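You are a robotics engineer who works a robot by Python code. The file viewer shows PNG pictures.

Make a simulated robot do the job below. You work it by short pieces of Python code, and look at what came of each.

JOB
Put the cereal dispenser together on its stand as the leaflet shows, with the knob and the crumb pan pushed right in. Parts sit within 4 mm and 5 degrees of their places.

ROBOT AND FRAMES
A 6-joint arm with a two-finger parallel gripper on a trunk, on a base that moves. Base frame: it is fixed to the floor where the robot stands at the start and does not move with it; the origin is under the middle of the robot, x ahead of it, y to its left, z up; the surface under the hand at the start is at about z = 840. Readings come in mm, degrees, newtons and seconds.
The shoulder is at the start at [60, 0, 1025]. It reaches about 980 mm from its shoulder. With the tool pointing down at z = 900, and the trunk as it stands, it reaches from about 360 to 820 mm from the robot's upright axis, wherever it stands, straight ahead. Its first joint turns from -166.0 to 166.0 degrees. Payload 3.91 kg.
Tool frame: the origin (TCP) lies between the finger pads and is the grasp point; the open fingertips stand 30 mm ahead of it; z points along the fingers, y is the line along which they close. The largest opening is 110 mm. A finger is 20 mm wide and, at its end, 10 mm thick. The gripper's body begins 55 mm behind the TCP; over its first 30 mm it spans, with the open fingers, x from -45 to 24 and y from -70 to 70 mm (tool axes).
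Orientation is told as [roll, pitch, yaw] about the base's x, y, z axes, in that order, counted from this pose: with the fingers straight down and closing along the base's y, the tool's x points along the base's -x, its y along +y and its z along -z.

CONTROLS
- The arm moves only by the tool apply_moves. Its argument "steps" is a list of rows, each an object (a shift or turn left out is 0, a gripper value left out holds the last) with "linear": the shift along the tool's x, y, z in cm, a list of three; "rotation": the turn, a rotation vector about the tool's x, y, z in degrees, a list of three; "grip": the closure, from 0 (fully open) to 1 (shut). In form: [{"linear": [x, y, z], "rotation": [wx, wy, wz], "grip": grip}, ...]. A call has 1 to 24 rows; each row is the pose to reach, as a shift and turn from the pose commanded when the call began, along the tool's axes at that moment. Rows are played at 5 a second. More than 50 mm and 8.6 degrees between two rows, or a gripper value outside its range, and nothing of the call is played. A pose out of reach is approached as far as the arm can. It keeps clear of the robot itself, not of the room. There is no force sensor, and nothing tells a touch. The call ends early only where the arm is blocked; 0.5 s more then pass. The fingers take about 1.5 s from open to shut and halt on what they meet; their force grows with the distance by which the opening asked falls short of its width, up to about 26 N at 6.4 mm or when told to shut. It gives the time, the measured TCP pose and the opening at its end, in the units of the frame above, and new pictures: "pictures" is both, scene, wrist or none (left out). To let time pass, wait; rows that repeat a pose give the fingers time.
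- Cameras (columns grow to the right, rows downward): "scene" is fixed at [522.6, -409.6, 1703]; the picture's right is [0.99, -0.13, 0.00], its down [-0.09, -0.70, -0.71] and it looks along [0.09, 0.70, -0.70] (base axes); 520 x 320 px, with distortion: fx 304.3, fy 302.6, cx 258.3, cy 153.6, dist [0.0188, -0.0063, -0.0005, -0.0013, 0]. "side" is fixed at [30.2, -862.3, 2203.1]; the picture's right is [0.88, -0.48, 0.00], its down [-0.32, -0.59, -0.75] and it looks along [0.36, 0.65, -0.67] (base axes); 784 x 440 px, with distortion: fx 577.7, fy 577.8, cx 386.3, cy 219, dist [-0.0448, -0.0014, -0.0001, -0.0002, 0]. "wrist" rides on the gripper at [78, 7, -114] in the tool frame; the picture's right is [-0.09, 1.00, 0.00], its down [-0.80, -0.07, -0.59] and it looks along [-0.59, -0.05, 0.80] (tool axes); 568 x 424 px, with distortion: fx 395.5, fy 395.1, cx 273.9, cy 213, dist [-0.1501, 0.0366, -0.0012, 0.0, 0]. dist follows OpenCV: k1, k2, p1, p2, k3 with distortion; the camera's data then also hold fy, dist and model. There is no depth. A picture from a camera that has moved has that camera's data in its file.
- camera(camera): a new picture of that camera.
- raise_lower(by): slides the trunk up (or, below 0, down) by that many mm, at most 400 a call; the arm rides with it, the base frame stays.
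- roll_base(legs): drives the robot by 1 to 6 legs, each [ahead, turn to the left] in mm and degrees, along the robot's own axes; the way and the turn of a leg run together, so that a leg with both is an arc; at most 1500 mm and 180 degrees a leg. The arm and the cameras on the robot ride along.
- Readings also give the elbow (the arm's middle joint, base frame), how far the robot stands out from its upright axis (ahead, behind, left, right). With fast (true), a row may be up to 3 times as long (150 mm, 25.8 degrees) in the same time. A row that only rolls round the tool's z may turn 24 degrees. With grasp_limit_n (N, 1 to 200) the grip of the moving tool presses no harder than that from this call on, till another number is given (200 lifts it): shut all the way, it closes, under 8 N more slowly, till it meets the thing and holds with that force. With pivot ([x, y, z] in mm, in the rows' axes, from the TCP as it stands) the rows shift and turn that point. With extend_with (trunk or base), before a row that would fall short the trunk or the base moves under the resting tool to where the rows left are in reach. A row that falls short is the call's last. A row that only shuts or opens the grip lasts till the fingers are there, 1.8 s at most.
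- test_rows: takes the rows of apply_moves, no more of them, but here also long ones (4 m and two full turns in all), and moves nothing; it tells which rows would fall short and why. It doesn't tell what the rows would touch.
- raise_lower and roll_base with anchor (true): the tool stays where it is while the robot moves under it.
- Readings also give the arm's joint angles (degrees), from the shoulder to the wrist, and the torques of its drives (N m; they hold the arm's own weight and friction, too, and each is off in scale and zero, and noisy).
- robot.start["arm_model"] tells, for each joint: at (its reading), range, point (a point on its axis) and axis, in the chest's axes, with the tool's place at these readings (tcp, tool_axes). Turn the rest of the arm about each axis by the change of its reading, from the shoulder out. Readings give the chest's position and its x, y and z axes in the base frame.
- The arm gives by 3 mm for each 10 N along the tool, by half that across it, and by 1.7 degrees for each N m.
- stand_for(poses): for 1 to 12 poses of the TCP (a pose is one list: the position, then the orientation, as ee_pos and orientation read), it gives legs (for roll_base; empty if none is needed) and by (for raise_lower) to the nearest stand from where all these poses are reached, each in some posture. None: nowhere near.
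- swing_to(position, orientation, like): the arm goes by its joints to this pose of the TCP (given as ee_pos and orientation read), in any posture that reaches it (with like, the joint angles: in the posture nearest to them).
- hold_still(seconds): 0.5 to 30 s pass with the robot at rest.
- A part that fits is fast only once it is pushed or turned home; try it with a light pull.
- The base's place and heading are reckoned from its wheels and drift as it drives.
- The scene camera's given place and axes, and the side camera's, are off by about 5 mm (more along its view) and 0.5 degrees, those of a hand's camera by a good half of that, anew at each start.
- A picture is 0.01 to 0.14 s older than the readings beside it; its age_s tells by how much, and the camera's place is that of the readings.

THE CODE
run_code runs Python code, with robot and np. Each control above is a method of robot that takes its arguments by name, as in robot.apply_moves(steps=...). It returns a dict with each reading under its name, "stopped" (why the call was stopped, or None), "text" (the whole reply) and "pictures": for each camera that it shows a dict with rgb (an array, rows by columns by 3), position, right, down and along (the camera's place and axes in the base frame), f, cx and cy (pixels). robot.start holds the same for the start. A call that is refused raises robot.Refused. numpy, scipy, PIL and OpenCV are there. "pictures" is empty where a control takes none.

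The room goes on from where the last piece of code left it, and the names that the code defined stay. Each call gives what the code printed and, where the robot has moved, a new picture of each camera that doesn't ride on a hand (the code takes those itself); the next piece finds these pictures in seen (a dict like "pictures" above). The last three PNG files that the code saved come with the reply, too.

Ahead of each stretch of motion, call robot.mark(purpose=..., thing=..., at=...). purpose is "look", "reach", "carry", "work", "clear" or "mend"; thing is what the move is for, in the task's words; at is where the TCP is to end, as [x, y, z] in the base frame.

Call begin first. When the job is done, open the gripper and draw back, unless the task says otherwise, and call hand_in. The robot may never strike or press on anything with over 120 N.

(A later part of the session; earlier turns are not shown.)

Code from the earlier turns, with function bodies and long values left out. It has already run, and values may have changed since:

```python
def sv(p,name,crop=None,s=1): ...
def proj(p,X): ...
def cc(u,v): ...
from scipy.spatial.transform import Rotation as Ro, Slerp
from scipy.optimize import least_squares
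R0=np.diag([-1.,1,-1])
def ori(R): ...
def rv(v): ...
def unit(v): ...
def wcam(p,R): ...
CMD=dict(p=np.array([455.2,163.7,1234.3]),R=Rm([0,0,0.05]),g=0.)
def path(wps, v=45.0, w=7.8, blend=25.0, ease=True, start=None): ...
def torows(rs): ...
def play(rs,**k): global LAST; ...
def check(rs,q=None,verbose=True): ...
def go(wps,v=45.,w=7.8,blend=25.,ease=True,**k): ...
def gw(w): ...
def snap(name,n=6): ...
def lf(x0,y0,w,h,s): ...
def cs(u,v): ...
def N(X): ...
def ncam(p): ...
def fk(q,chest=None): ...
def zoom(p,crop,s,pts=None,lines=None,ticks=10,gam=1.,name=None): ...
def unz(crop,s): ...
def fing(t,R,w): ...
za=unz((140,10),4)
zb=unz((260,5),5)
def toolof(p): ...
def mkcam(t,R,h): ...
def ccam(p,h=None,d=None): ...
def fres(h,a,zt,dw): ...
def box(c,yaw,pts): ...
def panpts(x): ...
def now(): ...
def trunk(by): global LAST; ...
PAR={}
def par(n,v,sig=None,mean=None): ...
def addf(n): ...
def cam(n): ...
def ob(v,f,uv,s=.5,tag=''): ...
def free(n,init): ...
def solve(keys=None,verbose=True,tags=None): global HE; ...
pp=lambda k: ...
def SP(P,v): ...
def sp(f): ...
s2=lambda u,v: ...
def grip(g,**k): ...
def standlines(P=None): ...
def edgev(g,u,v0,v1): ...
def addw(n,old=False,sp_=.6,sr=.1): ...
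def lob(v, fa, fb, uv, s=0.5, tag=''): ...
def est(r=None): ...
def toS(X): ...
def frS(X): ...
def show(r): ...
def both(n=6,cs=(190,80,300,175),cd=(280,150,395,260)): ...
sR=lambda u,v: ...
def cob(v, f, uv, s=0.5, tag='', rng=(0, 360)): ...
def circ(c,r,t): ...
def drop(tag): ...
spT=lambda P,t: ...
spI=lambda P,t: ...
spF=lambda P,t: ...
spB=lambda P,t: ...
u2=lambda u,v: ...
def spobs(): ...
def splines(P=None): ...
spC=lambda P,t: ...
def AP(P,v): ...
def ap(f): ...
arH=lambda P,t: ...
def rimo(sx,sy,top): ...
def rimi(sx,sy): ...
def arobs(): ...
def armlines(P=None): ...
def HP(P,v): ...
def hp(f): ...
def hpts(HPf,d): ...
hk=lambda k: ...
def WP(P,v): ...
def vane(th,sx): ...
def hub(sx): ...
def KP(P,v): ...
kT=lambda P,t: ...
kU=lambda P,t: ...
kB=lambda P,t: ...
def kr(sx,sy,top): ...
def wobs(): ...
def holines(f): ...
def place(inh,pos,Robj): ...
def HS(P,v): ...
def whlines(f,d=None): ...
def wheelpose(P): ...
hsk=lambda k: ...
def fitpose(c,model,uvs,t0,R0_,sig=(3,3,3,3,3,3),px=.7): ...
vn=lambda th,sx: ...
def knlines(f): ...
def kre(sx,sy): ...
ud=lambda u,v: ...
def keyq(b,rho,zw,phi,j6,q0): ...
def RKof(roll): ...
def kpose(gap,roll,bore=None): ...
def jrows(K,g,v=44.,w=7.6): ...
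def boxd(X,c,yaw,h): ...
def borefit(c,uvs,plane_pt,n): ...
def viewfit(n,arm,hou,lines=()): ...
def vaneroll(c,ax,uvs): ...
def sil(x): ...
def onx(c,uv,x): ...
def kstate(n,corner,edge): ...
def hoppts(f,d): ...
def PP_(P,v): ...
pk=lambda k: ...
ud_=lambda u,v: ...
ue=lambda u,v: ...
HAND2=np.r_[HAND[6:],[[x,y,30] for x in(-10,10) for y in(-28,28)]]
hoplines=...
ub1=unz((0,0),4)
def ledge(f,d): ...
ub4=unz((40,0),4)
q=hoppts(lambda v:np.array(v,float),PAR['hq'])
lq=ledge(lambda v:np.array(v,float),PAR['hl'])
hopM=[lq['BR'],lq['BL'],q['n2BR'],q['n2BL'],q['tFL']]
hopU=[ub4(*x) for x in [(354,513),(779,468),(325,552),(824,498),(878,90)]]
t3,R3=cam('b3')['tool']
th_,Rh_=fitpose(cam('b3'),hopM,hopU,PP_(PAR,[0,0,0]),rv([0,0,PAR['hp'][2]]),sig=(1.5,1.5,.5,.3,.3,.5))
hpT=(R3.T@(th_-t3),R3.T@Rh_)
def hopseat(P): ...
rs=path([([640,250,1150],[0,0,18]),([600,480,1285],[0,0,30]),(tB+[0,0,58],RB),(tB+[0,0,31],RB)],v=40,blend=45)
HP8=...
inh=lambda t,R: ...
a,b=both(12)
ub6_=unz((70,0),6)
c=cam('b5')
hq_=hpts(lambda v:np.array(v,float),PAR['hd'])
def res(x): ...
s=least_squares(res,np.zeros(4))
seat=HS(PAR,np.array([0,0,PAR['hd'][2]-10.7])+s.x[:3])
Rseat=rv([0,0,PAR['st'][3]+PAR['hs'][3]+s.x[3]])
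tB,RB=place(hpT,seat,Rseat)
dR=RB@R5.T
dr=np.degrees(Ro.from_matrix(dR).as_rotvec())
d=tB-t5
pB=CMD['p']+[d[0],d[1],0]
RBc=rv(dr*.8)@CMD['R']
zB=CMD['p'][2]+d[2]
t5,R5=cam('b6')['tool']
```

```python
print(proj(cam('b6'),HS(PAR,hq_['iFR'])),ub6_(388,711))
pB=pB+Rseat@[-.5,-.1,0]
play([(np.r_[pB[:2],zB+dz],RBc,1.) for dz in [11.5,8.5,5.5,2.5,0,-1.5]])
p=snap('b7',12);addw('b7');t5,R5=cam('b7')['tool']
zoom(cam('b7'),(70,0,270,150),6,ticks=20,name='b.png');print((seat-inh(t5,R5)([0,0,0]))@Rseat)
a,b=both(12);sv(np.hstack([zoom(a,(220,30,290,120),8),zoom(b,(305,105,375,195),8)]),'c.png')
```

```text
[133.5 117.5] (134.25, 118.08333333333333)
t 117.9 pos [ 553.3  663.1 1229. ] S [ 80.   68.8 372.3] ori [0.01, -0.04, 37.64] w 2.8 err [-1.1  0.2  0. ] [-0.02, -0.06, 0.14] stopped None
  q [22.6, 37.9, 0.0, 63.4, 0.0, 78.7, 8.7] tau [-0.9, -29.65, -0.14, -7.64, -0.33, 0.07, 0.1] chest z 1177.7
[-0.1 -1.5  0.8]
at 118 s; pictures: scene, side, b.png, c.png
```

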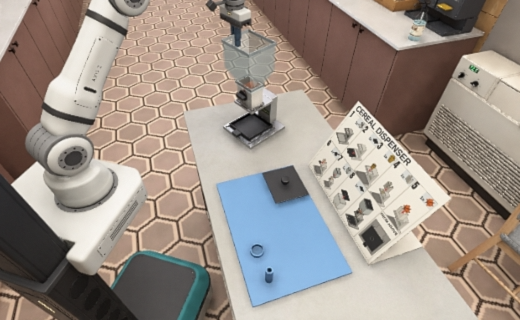

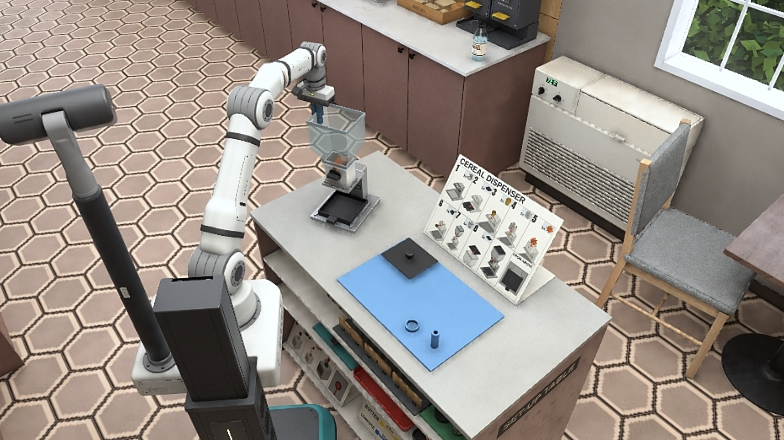

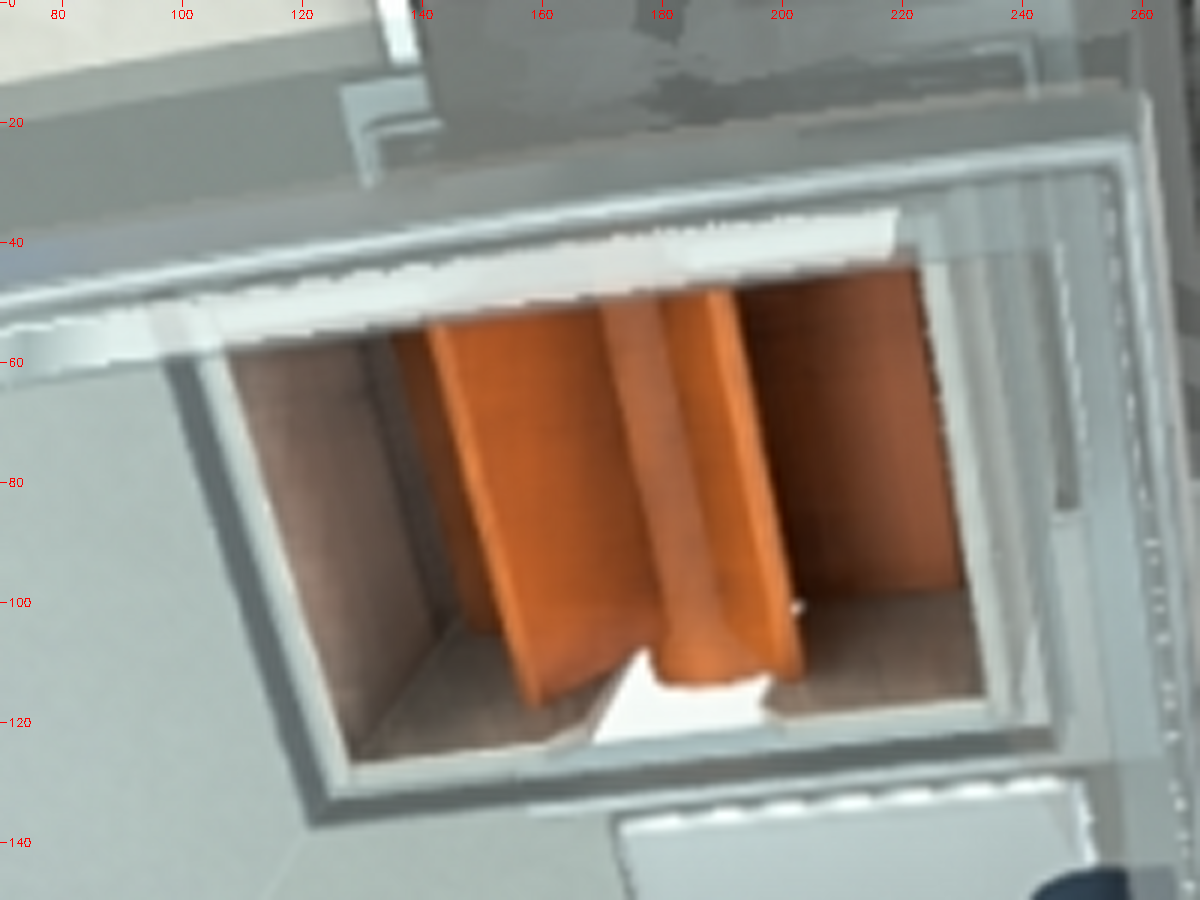

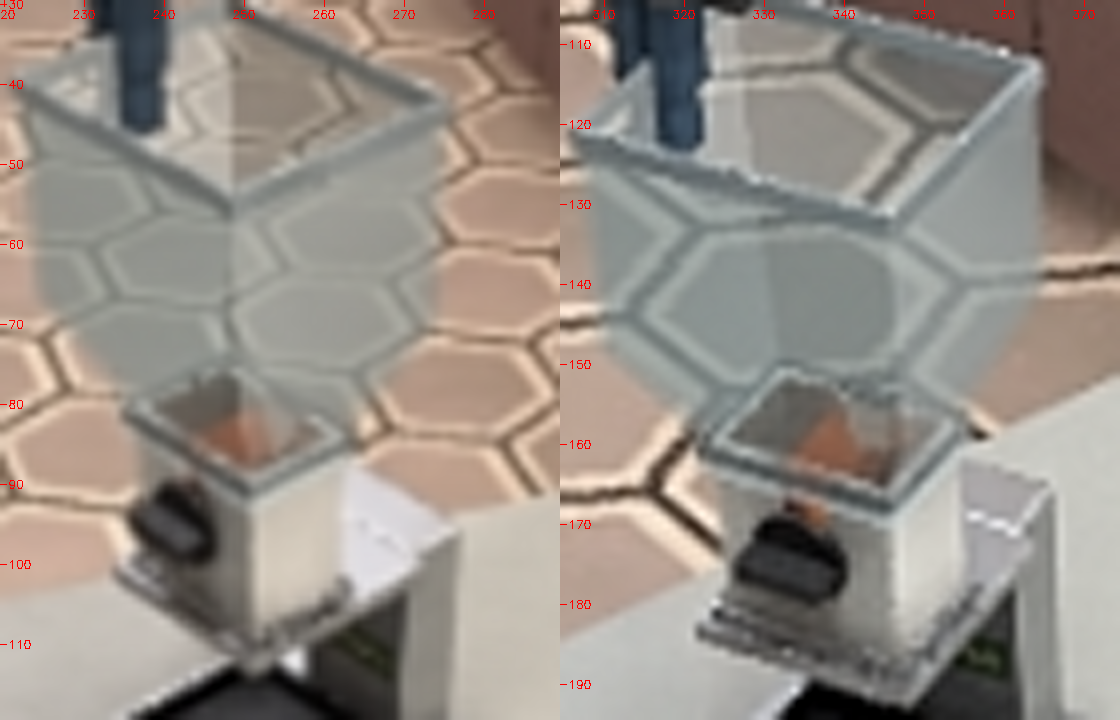

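```python
pB=pB+Rseat@[0,-.4,0]
play([(np.r_[pB[:2],zB+dz],RBc,1.) for dz in [-3,-4]])
p=snap('b8',12);addw('b8');t5,R5=cam('b8')['tool']
zoom(cam('b8'),(70,0,270,150),6,ticks=20,name='b.png');print((seat-inh(t5,R5)([0,0,0]))@Rseat)
```

```text
t 119.2 pos [ 555.3  662.6 1226.9] S [ 81.3  67.1 370.2] ori [-0.09, 0.09, 37.62] w 2.8 err [ 0.8 -0.   0.5] [-0.17, -0.02, 0.12] stopped None
  q [22.6, 38.3, 0.0, 63.0, -0.1, 78.8, 8.7] tau [-1.76, -27.12, 0.31, -7.12, -0.32, -0.07, 0.09] chest z 1177.8
[-1.   0.5  2.8]
at 119 s; pictures: scene, side, b.png
```

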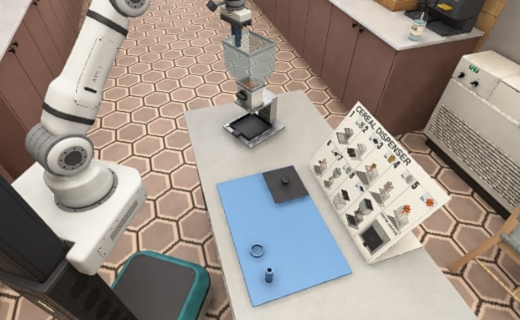

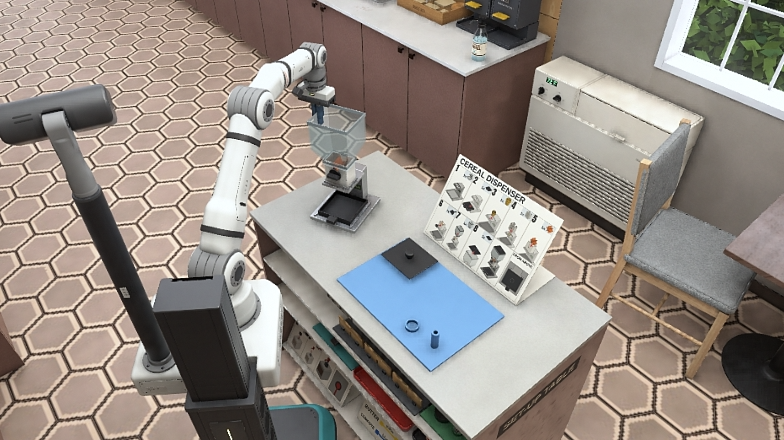

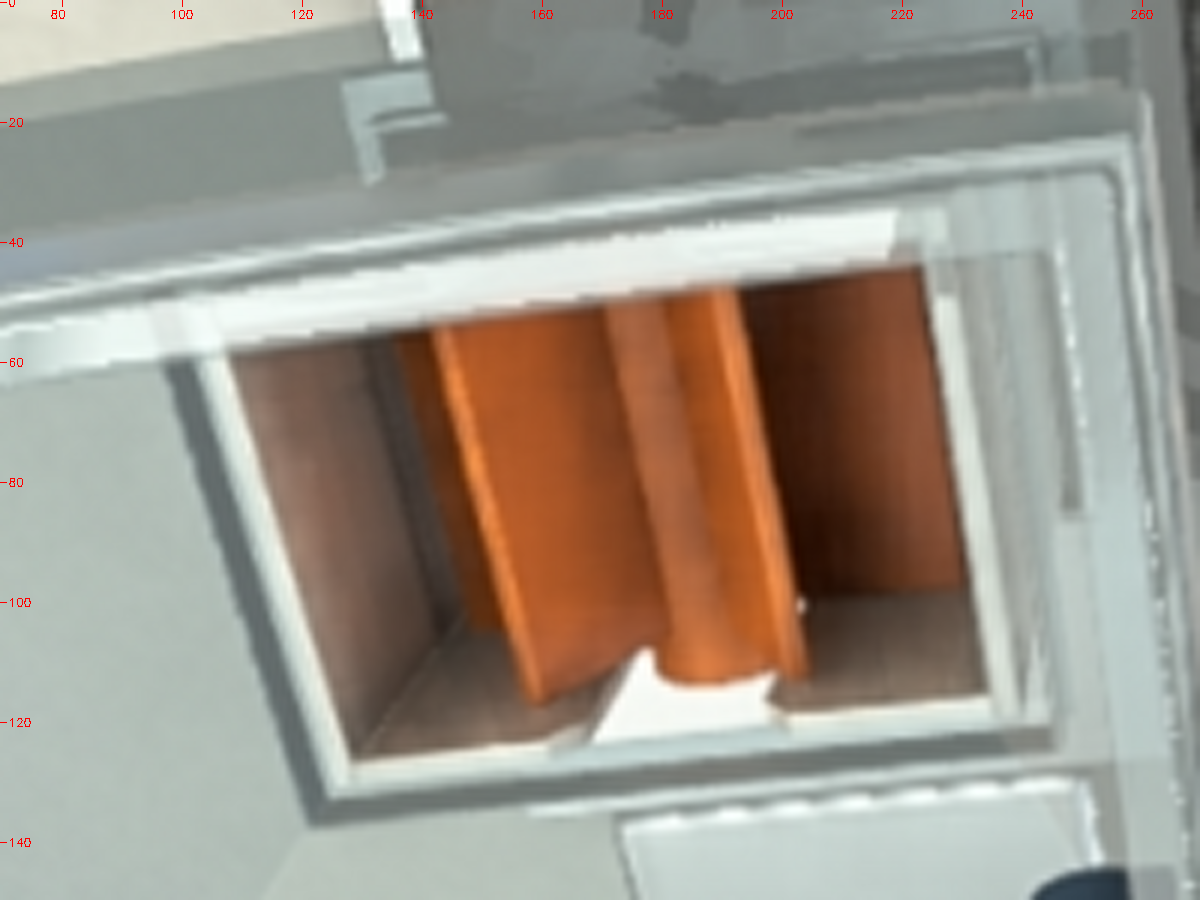

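```python
robot.mark(purpose='clear',thing='hopper',at=(CMD['p']+[0,0,65]).tolist())
p0=CMD['p']+[0,0,.5]
play([(p0,RBc,gw(22))])
p=snap('b9',8);addw('b9')
play([(p0+[0,0,dz],RBc,gw(w_)) for dz,w_ in [(8,22),(28,24),(50,28),(64,34)]])
p=snap('b10',12);addw('b10')
hop0=seat+[0,0,-2.5]
zoom(cam('b10'),(0,0,320,270),4,ticks=20,name='a.png',lines=hoplines(lambda v:hop0+Rseat@np.array(v,float))[:1])
zoom(cam('b1'),(305,50,490,200),6,name='b.png',gam=.6);sv(np.hstack([zoom(cam('b2'),(395,150,455,210),9,gam=.5),zoom(cam('pan4'),(30,220,90,280),9,gam=.5)]),'c.png')
```

```text
t 120.0 pos [ 555.1  662.4 1226.4] S [ 81.   67.2 369.7] ori [-0.02, -0.01, 37.63] w 21.8 err [ 0.5 -0.2 -0.5] [-0.06, -0.06, 0.13] stopped None
  q [22.7, 38.2, 0.0, 63.3, 0.0, 78.5, 8.6] tau [-0.61, -27.45, -0.22, -6.43, 0.11, -0.09, 0.07] chest z 1177.8
t 121.2 pos [ 553.6  662.3 1291.4] S [ 79.8  67.9 434.8] ori [-0.0, 0.0, 37.63] w 33.8 err [-0.9 -0.3  0.5] [-0.05, -0.04, 0.13] stopped None
  q [22.6, 37.9, 0.0, 53.8, 0.0, 88.3, 8.6] tau [-0.63, -26.36, 0.05, -6.75, 0.0, 0.05, 0.04] chest z 1177.7
at 121 s; pictures: scene, side, a.png, b.png, c.png
```

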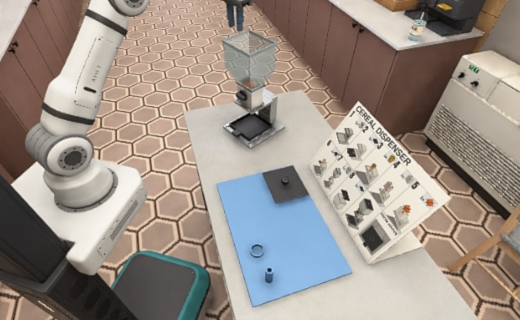

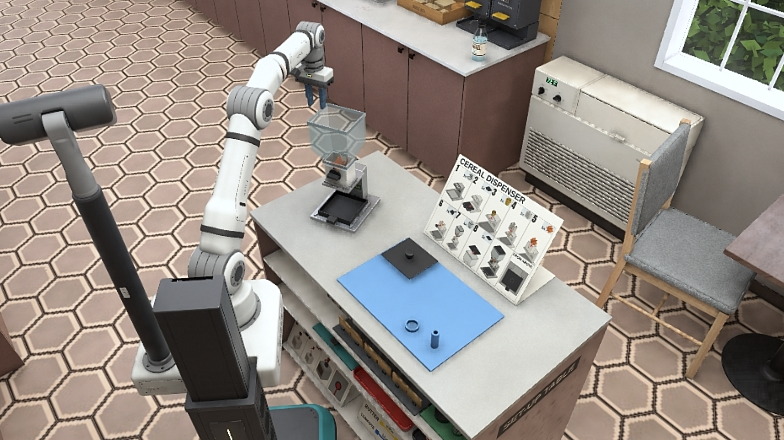

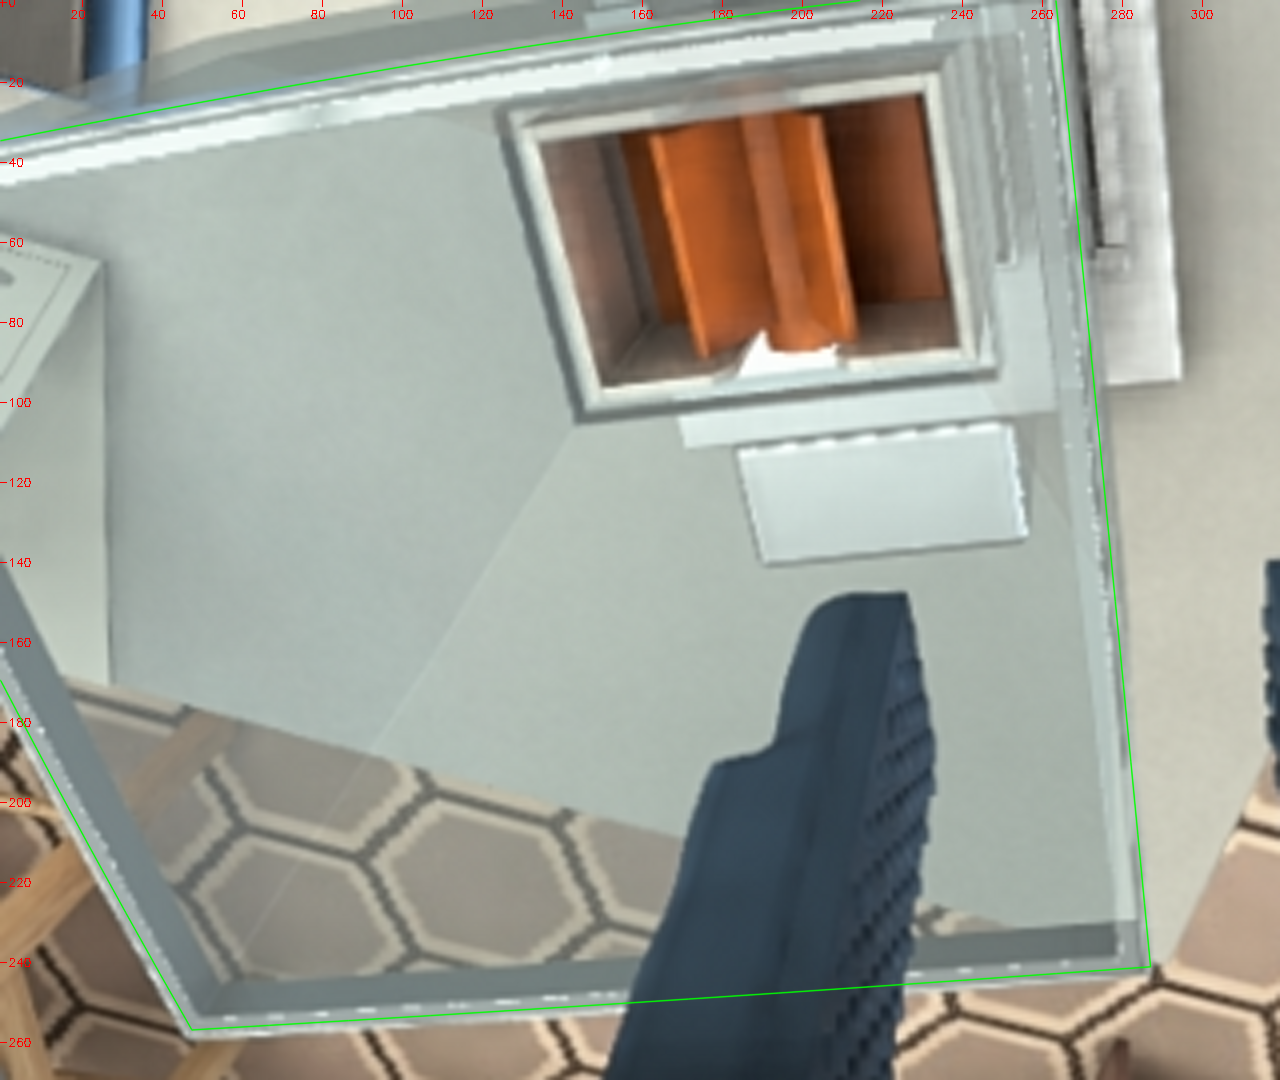

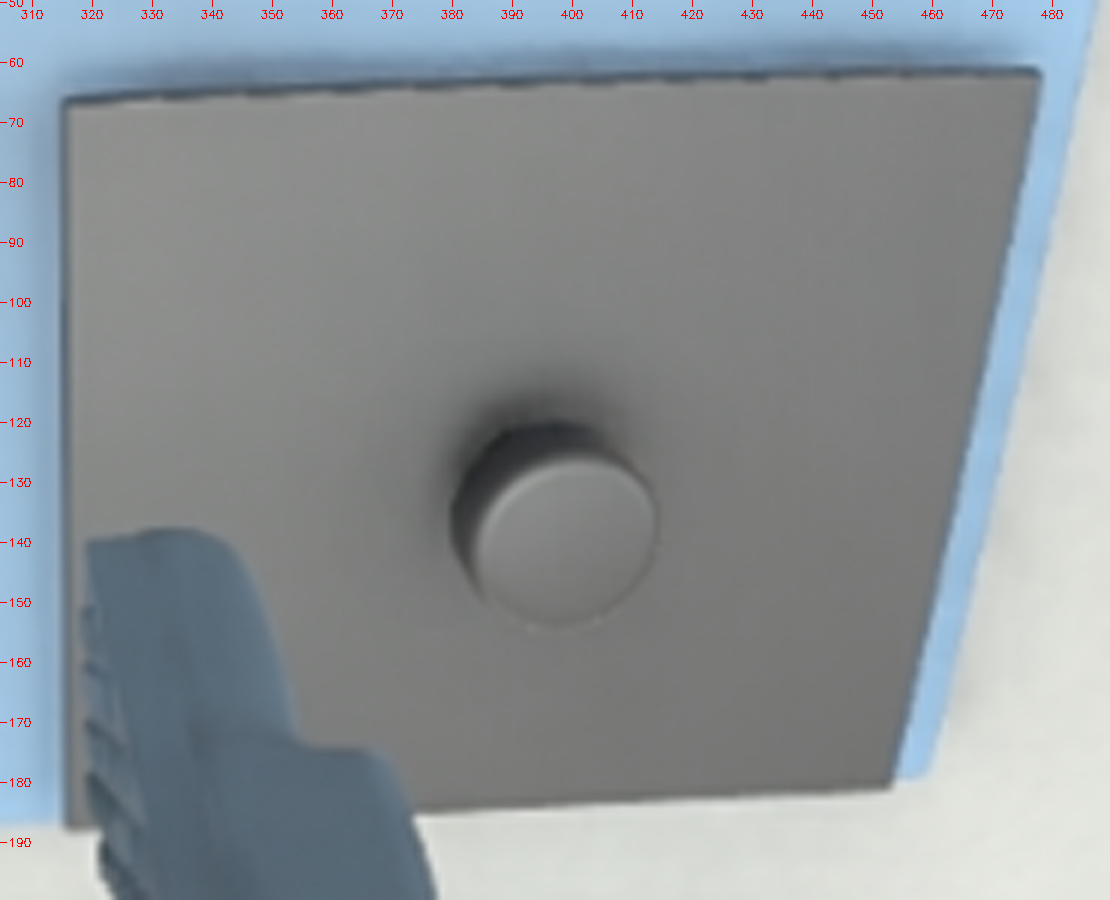

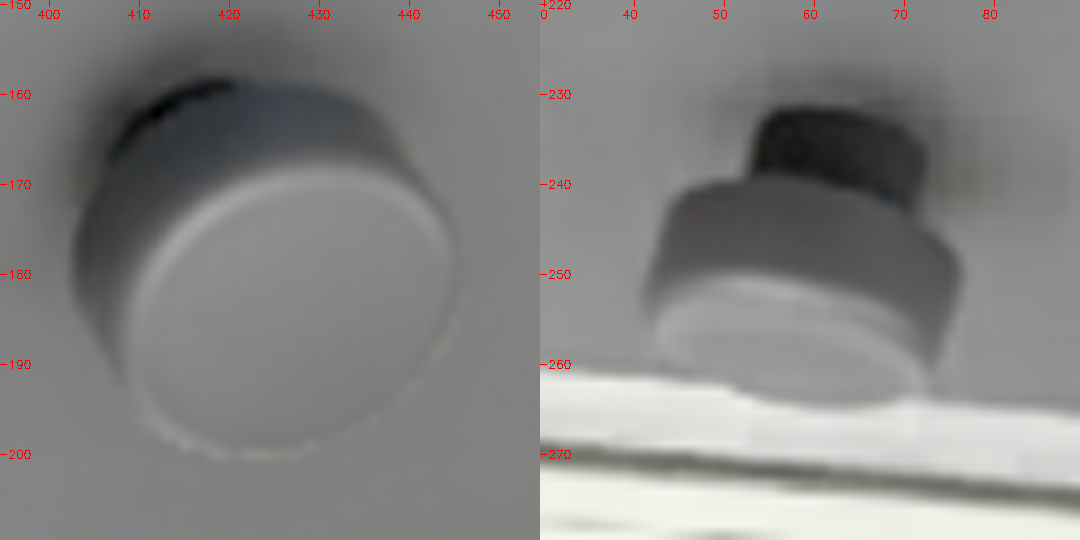

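```python
par('li',[696,293,859,13]);par('ld',[60,70,28,15,14])  # half depth, half width, knob top above plate, knob r, head underside
def LP(P,v): return box(P['li'][:3],P['li'][3],v)
lc=lambda sx,sy:(lambda P:LP(P,[sx*P['ld'][0],sy*P['ld'][1],0]))
lT=lambda P,t:LP(P,circ([0,0,P['ld'][2]],P['ld'][3]-.6,t));lU=lambda P,t:LP(P,circ([0,0,P['ld'][4]+.6],P['ld'][3],t))
ul=unz((305,50),6);ul2=unz((395,150),9);ul3=lambda u,v:unz((30,220),9)(u-540,v)
def lobs():
    drop('li:')
    for v,sg,uv in [('b1',(-1,-1),ul(66,105)),('b1',(-1,1),ul(1042,76)),('b1',(1,1),ul(892,788)),('b1',(1,-1),ul(69,830)),('b2',(-1,-1),cc(654,191)),('b2',(-1,1),cc(1050,181)),('b2',(1,1),cc(972,451)),
      ('start',(-1,-1),zb(195,820)),('start',(1,1),zb(735,1036)),('start',(1,-1),zb(289,1141)),('pan1',(-1,-1),za(218,901)),('pan4',(1,1),cc(291,539))]: ob(v,lc(*sg),uv,.7,'li:c')
    cob('b1',lT,[ul(*x) for x in [(472,555),(580,456),(657,525),(555,629)]],.6,'li:T');cob('b2',lT,[ul2(*x) for x in [(120,350),(325,165),(460,280),(255,457)]],.6,'li:T');cob('pan4',lT,[ul3(*x) for x in [(652,330),(750,274),(925,378),(840,409)]],.7,'li:T')
    cob('b2',lU,[ul2(72,255),ul2(340,97)],.6,'li:U');cob('pan4',lU,[ul3(720,178),ul3(955,255)],.7,'li:U')
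for i in range(3): lobs();solve(['li','ld'],tags=['li'],verbose=i==2)
q=hoppts(lambda v:np.array(v,float),PAR['hq']);lq=ledge(lambda v:np.array(v,float),PAR['hl'])
hopP=fitpose(cam('b10'),[lq['FR'],lq['FL'],lq['BL'],lq['BR'],q['n2BR'],q['n2BL'],q['tBR'],q['tBL']],[ub1(*x) for x in [(540,142),(923,91),(957,347),(602,387),(576,424),(998,377),(188,1040),(1150,975)]],hop0,Rseat,sig=(2,2,1,.4,.4,1))
print(hopP[0],toS(hopP[0]),Ro.from_matrix(hopP[1]).as_euler('xyz',degrees=True),'rim centre',hopP[0]+hopP[1]@[0,0,PAR['hq'][2]])
```

```text
li [695.9, 292.87, 858.04, 13.42] +- [0.3, 0.2, 0.5, 0.2]
ld [60.97, 71.55, 23.41, 14.56, 11.74] +- [0.3, 0.3, 0.5, 0.2, 0.7]
rms 0.72
fit [-0.29, 0.09, 1.13, 0.11, 0.33, 0.02] +- [0.3 0.3 0.5 0.2 0.2 0.2] res 1.36
[ 595.2  607.6 1067.2] [ 79.1  -0.7 210.5] [ 0.1  0.3 37.7] rim centre [ 596.2  608.  1240.2]
at 121 s; pictures: none, as the robot has not moved
```

```python
oL=[0,0,PAR['li'][3]];gL=PAR['li'][:3]+[0,0,34]
robot.mark(purpose='reach',thing='lid',at=gL.tolist())
rs=path([([600,430,1296],[0,0,28],gw(44)),([690,305,1030],[0,0,15],gw(50)),(gL+[0,0,70],oL,gw(50))],blend=50);check(rs)
print([round(boxd(HAND2@R_k.T+p_,hopP[0]+[0,0,87],37.7,[62,72,87])) for p_,R_k,g in rs])
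play(rs);p=snap('l1',10);addw('l1')
def lidlines(f):
    a,b,h,r_,u_=PAR['ld'];return [f([[-a,-b,0],[-a,b,0],[a,b,0],[a,-b,0],[-a,-b,0]]),f(circ([0,0,h],r_,np.linspace(0,360,25)))]
zoom(cam('l1'),(100,0,450,250),3,ticks=20,name='a.png',gam=.6,lines=lidlines(lambda v:LP(PAR,v)));
```

```text
15 rows; qmin [24.4 21.4 57.9 -0.  41.9 -4.3  0. ] qmax [59.5 48.  91.5  0.1 86.5  7.9  0. ] maxstep [4.2 4.3 7.1 0.  4.9 2.4 0. ] end [59.5 48.  90.1 -0.  41.9 -4.   0. ]
[20, 21, 22, 23, 29, 54, 76, 68, 84, 102, 121, 141, 158, 168, 172]
t 124.8 pos [695.3 292.5 961.6] S [ -35.1 -311.   104.9] ori [-0.02, 0.12, 13.64] w 50.1 err [-0.6 -0.4 -0.5] [-0.05, 0.11, 0.22] stopped None
  q [59.4, 47.9, 0.0, 90.2, -0.1, 42.0, -4.2] tau [-0.82, -27.74, -0.35, -4.99, -0.1, -0.1, 0.07] chest z 1177.8
at 125 s; pictures: scene, side, a.png
```

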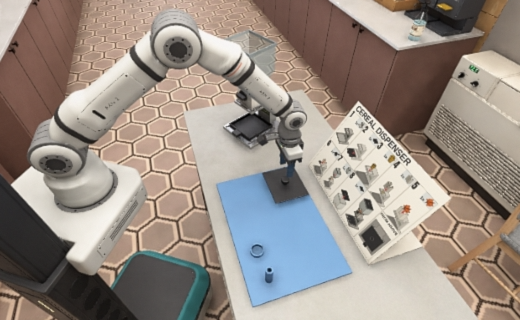

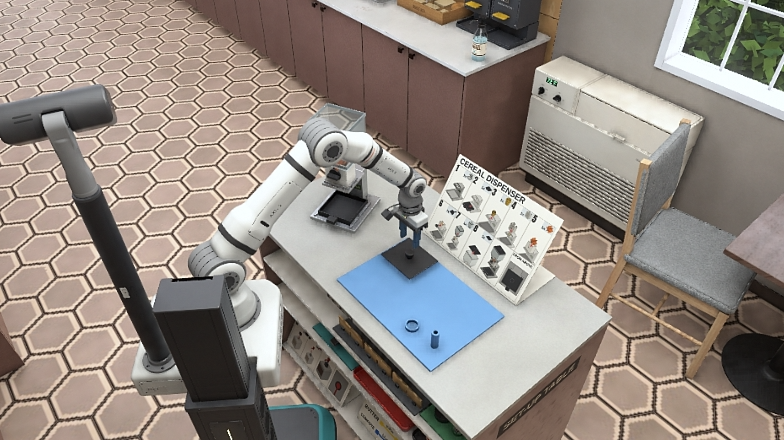

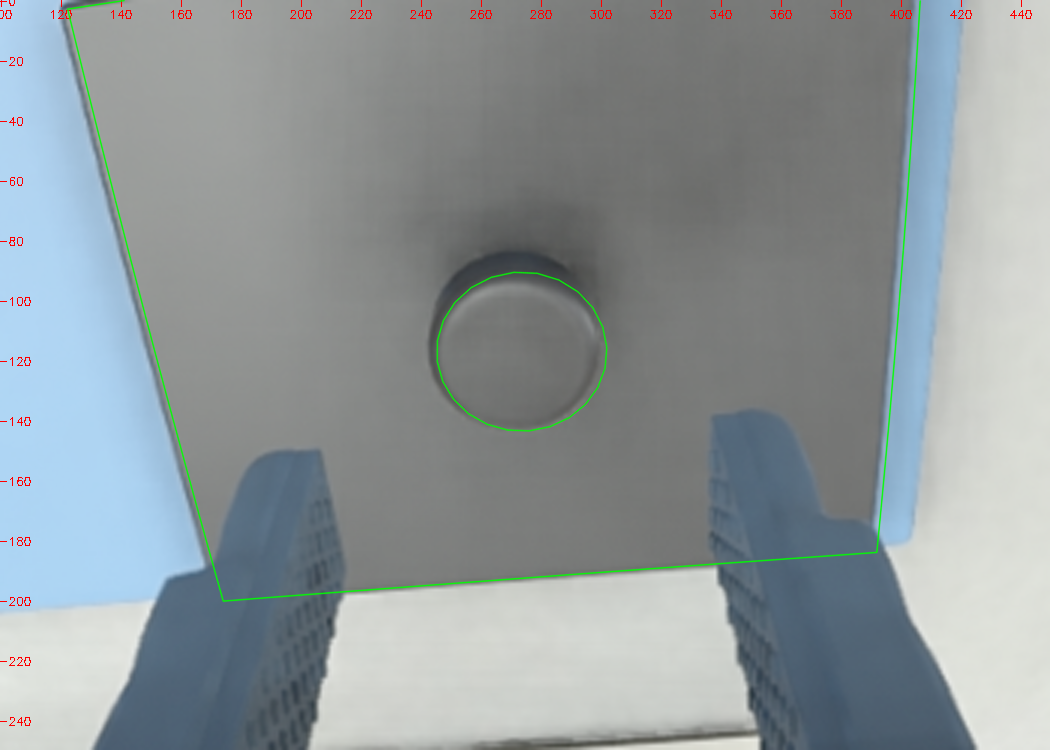

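```python
gL2=gL+rv([0,0,PAR['li'][3]])@[.7,-.6,.3]
go([(gL2,oL,gw(42))],v=22)
p=snap('l2',6);addw('l2')
grip(1.)
p=snap('l3',10);addw('l3')
t3,R3=cam('l3')['tool'];liT=(R3.T@(PAR['li'][:3]-t3)*[1,0,1],R3.T@rv([0,0,PAR['li'][3]]));print(liT[0])
Rrim=rv([0,0,37.7]);rim=hopP[0]+[0,0,PAR['hq'][2]]+Rrim@[.4,0,-.4]
tL,RL=place(liT,rim+[0,0,3],Rrim);print(tL,ori(RL))
robot.mark(purpose='carry',thing='lid',at=tL.tolist())
rs=path([(CMD['p']+[-4,0,45],None),([672,330,1150],[0,0,17]),([655,410,1300],[0,0,27]),(tL+Rrim@[0,-55,24],RL)],v=42,blend=45);check(rs)
LIDP=np.array([[sx*61,sy*72,z] for sx in(-1,0,1) for sy in(-1,0,1) for z in(0,-11)])
print([round(boxd((LIDP@liT[1].T+liT[0])@R_k.T+p_,hopP[0]+[0,0,86.5],37.7,[61,71,86.5])) for p_,R_k,g in rs])
print(robot.test_rows(steps=torows(rs))['text'])
zoom(cam('l3'),(0,0,568,300),2,ticks=50,name='a.png',gam=.6,lines=lidlines(lambda v:t3+R3@liT[0]+np.array(v,float)@(R3@liT[1]).T));
```

```text
t 126.3 pos [696.4 293.  892.3] S [ -33.8 -311.3   35.6] ori [0.02, 0.25, 13.19] w 42.1 err [-0.3  0.6 -0.1] [-0.04, 0.25, -0.24] stopped None
  q [59.5, 55.3, 0.0, 88.8, -0.1, 36.2, -3.7] tau [-0.33, -29.07, -0.32, -3.65, 0.04, 0.02, 0.04] chest z 1177.8
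t 127.3 pos [696.5 293.1 892.1] S [ -33.7 -311.3   35.4] ori [0.01, 0.25, 13.19] w 28.6 err [-0.2  0.7 -0.3] [-0.04, 0.25, -0.23] stopped None
  q [59.5, 55.3, 0.0, 88.7, -0.1, 36.2, -3.7] tau [-0.61, -28.22, -0.05, -4.66, -0.18, -0.03, 0.22] chest z 1177.8
[ 0.5 -0.  34. ]
[ 596.   608.3 1276.8] [ 0.   0.2 37.5]
16 rows; qmin [33.7 27.4 54.  -0.  37.4 -5.3  0. ] qmax [59.5 53.  91.6  0.  89.2 -2.2  0. ] maxstep [3.5 4.4 5.2 0.  5.  0.9 0. ] end [33.7 37.  54.   0.  89.2 -2.2  0. ]
[253, 223, 194, 169, 150, 139, 129, 113, 95, 76, 57, 32, 15, 15, 15, 16]
every row is in reach
at 127 s; pictures: scene, side, a.png
```

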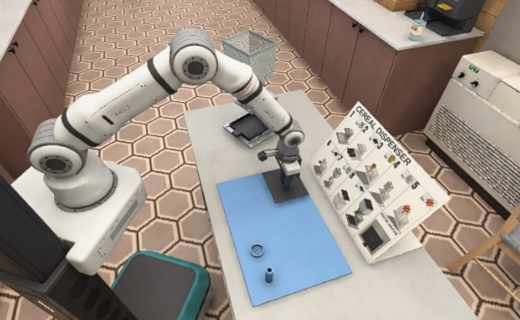

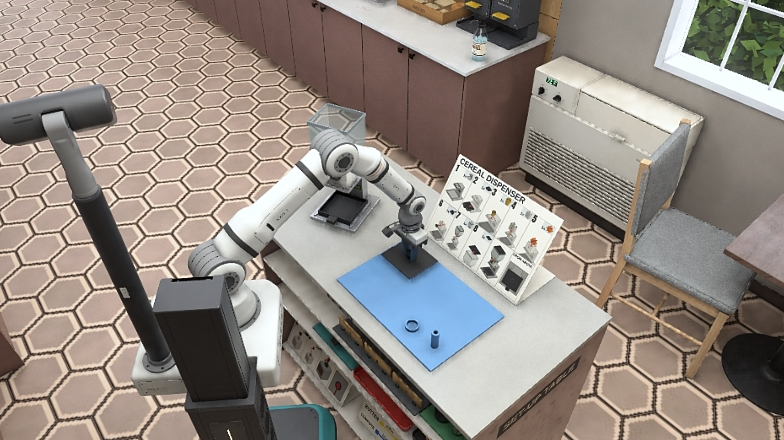

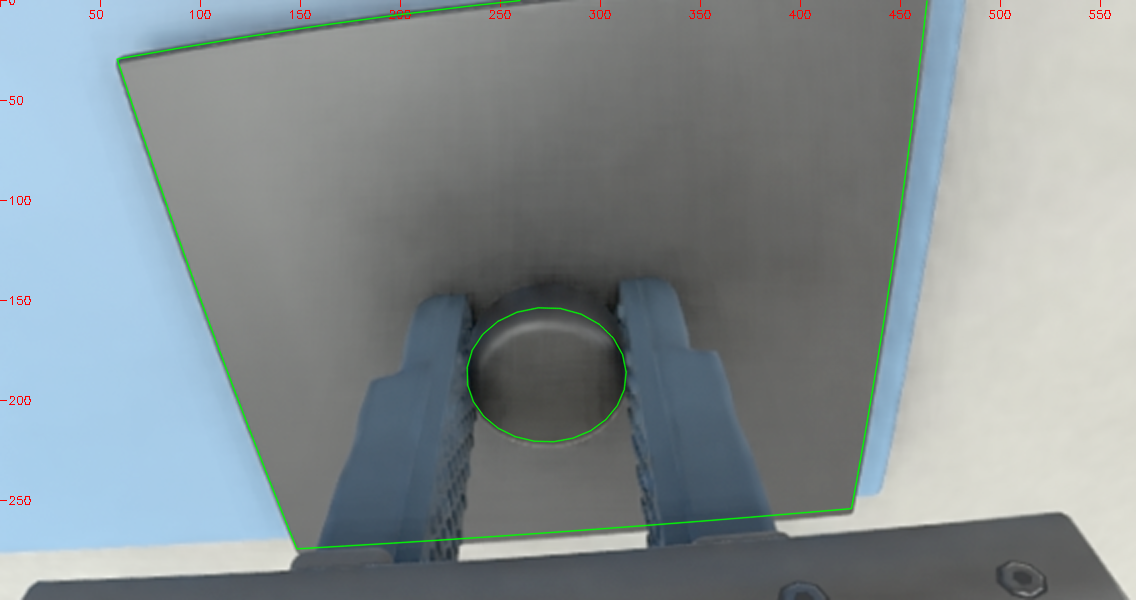

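```python
print(CMD)
for p,R,g in rs: print(np.round(p,1), np.round(ori(R),1), round(g,2))
print(tL, ori(RL), rim)
import inspect
print(liT, PAR['ld'], PAR['hq'])
```

```text
{'p': array([696.7, 292.4, 892.3]), 'R': array([[-1. , -0.2,  0. ],
       [-0.2,  1. ,  0. ],
       [-0. ,  0. , -1. ]]), 'g': 1.0}
[694.9 292.7 912.3] [ 0.   0.  13.4] 1.0
[691.3 295.6 951.4] [ 0.   0.  13.7] 1.0
[687.6 301.8 990.3] [ 0.   0.  14.3] 1.0
[ 683.8  308.6 1029.1] [ 0.  0. 15.] 1.0
[ 679.9  315.6 1068.4] [ 0.   0.  15.6] 1.0
[ 676.2  322.5 1107.2] [ 0.   0.  16.3] 1.0
[ 672.4  331.4 1145.2] [ 0.   0.  17.2] 1.0
[ 668.4  347.  1181.6] [ 0.   0.  19.1] 1.0
[ 664.5  365.4 1216.4] [ 0.   0.  21.4] 1.0
[ 660.5  383.9 1251. ] [-0.   0.  23.7] 1.0
[ 656.4  404.1 1283.1] [-0.   0.  26.1] 1.0
[ 651.   434.5 1298.7] [-0.   0.  28.6] 1.0
[ 644.7  472.7 1300.3] [-0.   0.1 31.2] 1.0
[ 638.4  511.7 1300.5] [ 0.   0.2 33.9] 1.0
[ 632.   550.8 1300.7] [ 0.   0.2 36.5] 1.0
[ 629.7  564.8 1300.8] [ 0.   0.2 37.5] 1.0
[ 596.   608.3 1276.8] [ 0.   0.2 37.5] [ 595.5  607.9 1239.8]
(array([ 0.5, -0. , 34. ]), array([[-1.,  0.,  0.],
       [ 0.,  1.,  0.],
       [-0.,  0., -1.]])) [61.  71.5 23.4 14.6 11.7] [ 60.9  70.8 173.   33.4  46.4   5.8  12.7]
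at 127 s; pictures: none, as the robot has not moved
```

```python
robot.mark(purpose='carry',thing='lid',at=[float(x) for x in tL])
play(rs)
snap('l4');addw('l4')
c=cam('l4');t,R=c['tool'];print(t,ori(R))
fl=lambda X:(np.array(X,float)@liT[1].T+liT[0])@R.T+t
fh=lambda X:np.array(X,float)@hopP[1].T+hopP[0]
zoom(c,(0,0,568,424),2,lines=lidlines(fl)+hoplines(fh),ticks=50,name='a.png')
zoom(c,(0,0,568,424),2,ticks=50,name='b.png')
```

```text
t 131.0 pos [ 628.5  563.3 1300.2] S [ 78.2 -56.1 443.6] ori [-0.19, 0.2, 37.28] w 28.6 err [-1.2 -1.4 -0.6] [-0.13, -0.17, -0.18] stopped None
  q [33.6, 36.5, 0.0, 54.8, -0.2, 88.8, -2.0] tau [-0.54, -27.59, 0.11, -6.69, 0.07, -0.11, 0.05] chest z 1177.8
[ 628.5  563.3 1300.2] [-0.2  0.2 37.3]
at 131 s; pictures: scene, side, a.png, b.png
```

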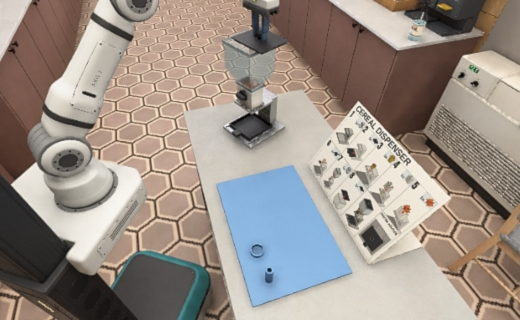

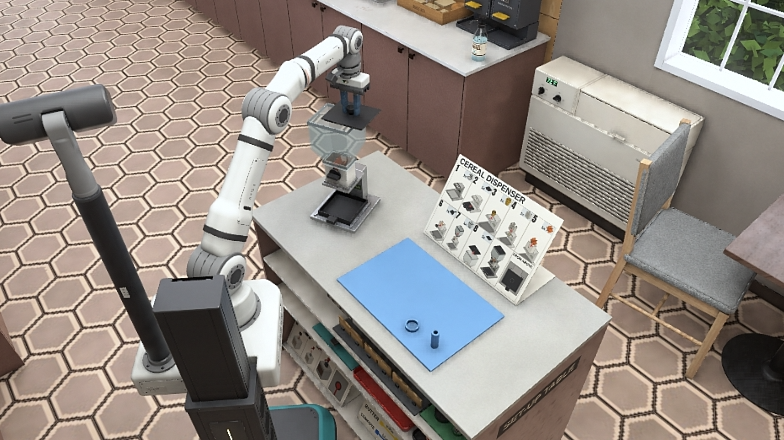

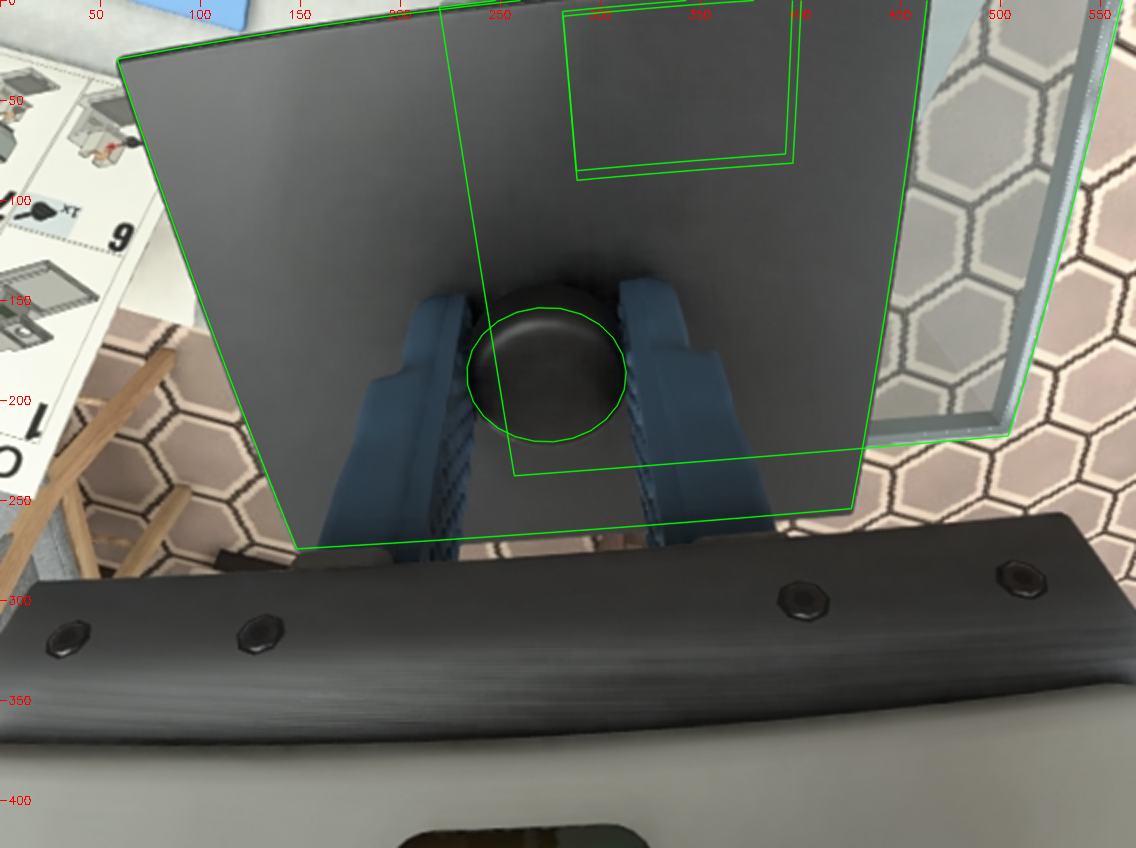

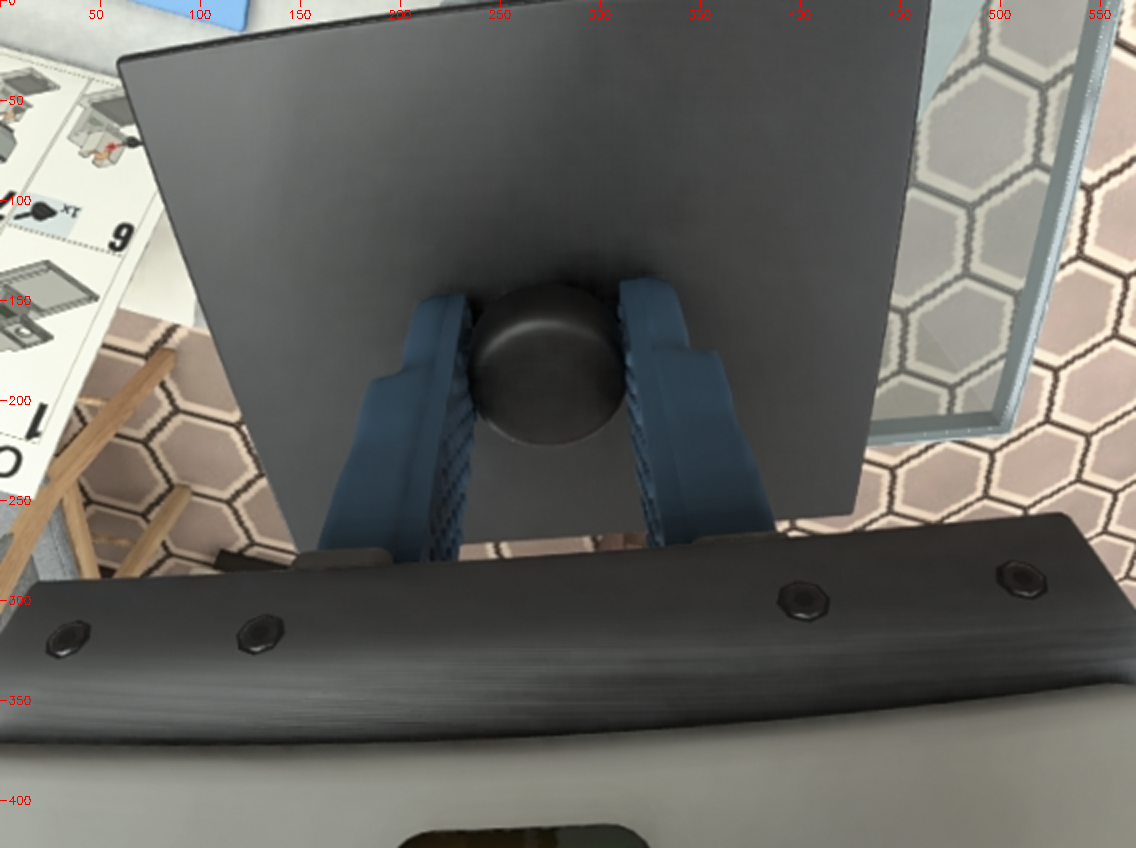

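```python
L=lidlines(fl)+hoplines(fh)[:1]
a=zoom(c,(410,180,530,280),8,lines=L,ticks=10,gam=.8,name='a.png')
b=zoom(c,(440,0,568,100),8,lines=L,ticks=10,gam=.8,name='b.png')
d=np.hstack([zoom(c,(40,10,100,70),9,lines=L,ticks=10,gam=.8),zoom(c,(125,230,185,290),9,lines=L,ticks=10,gam=.8)]);sv(d,'c.png')
```

```text
at 131 s; pictures: a.png, b.png, c.png
```

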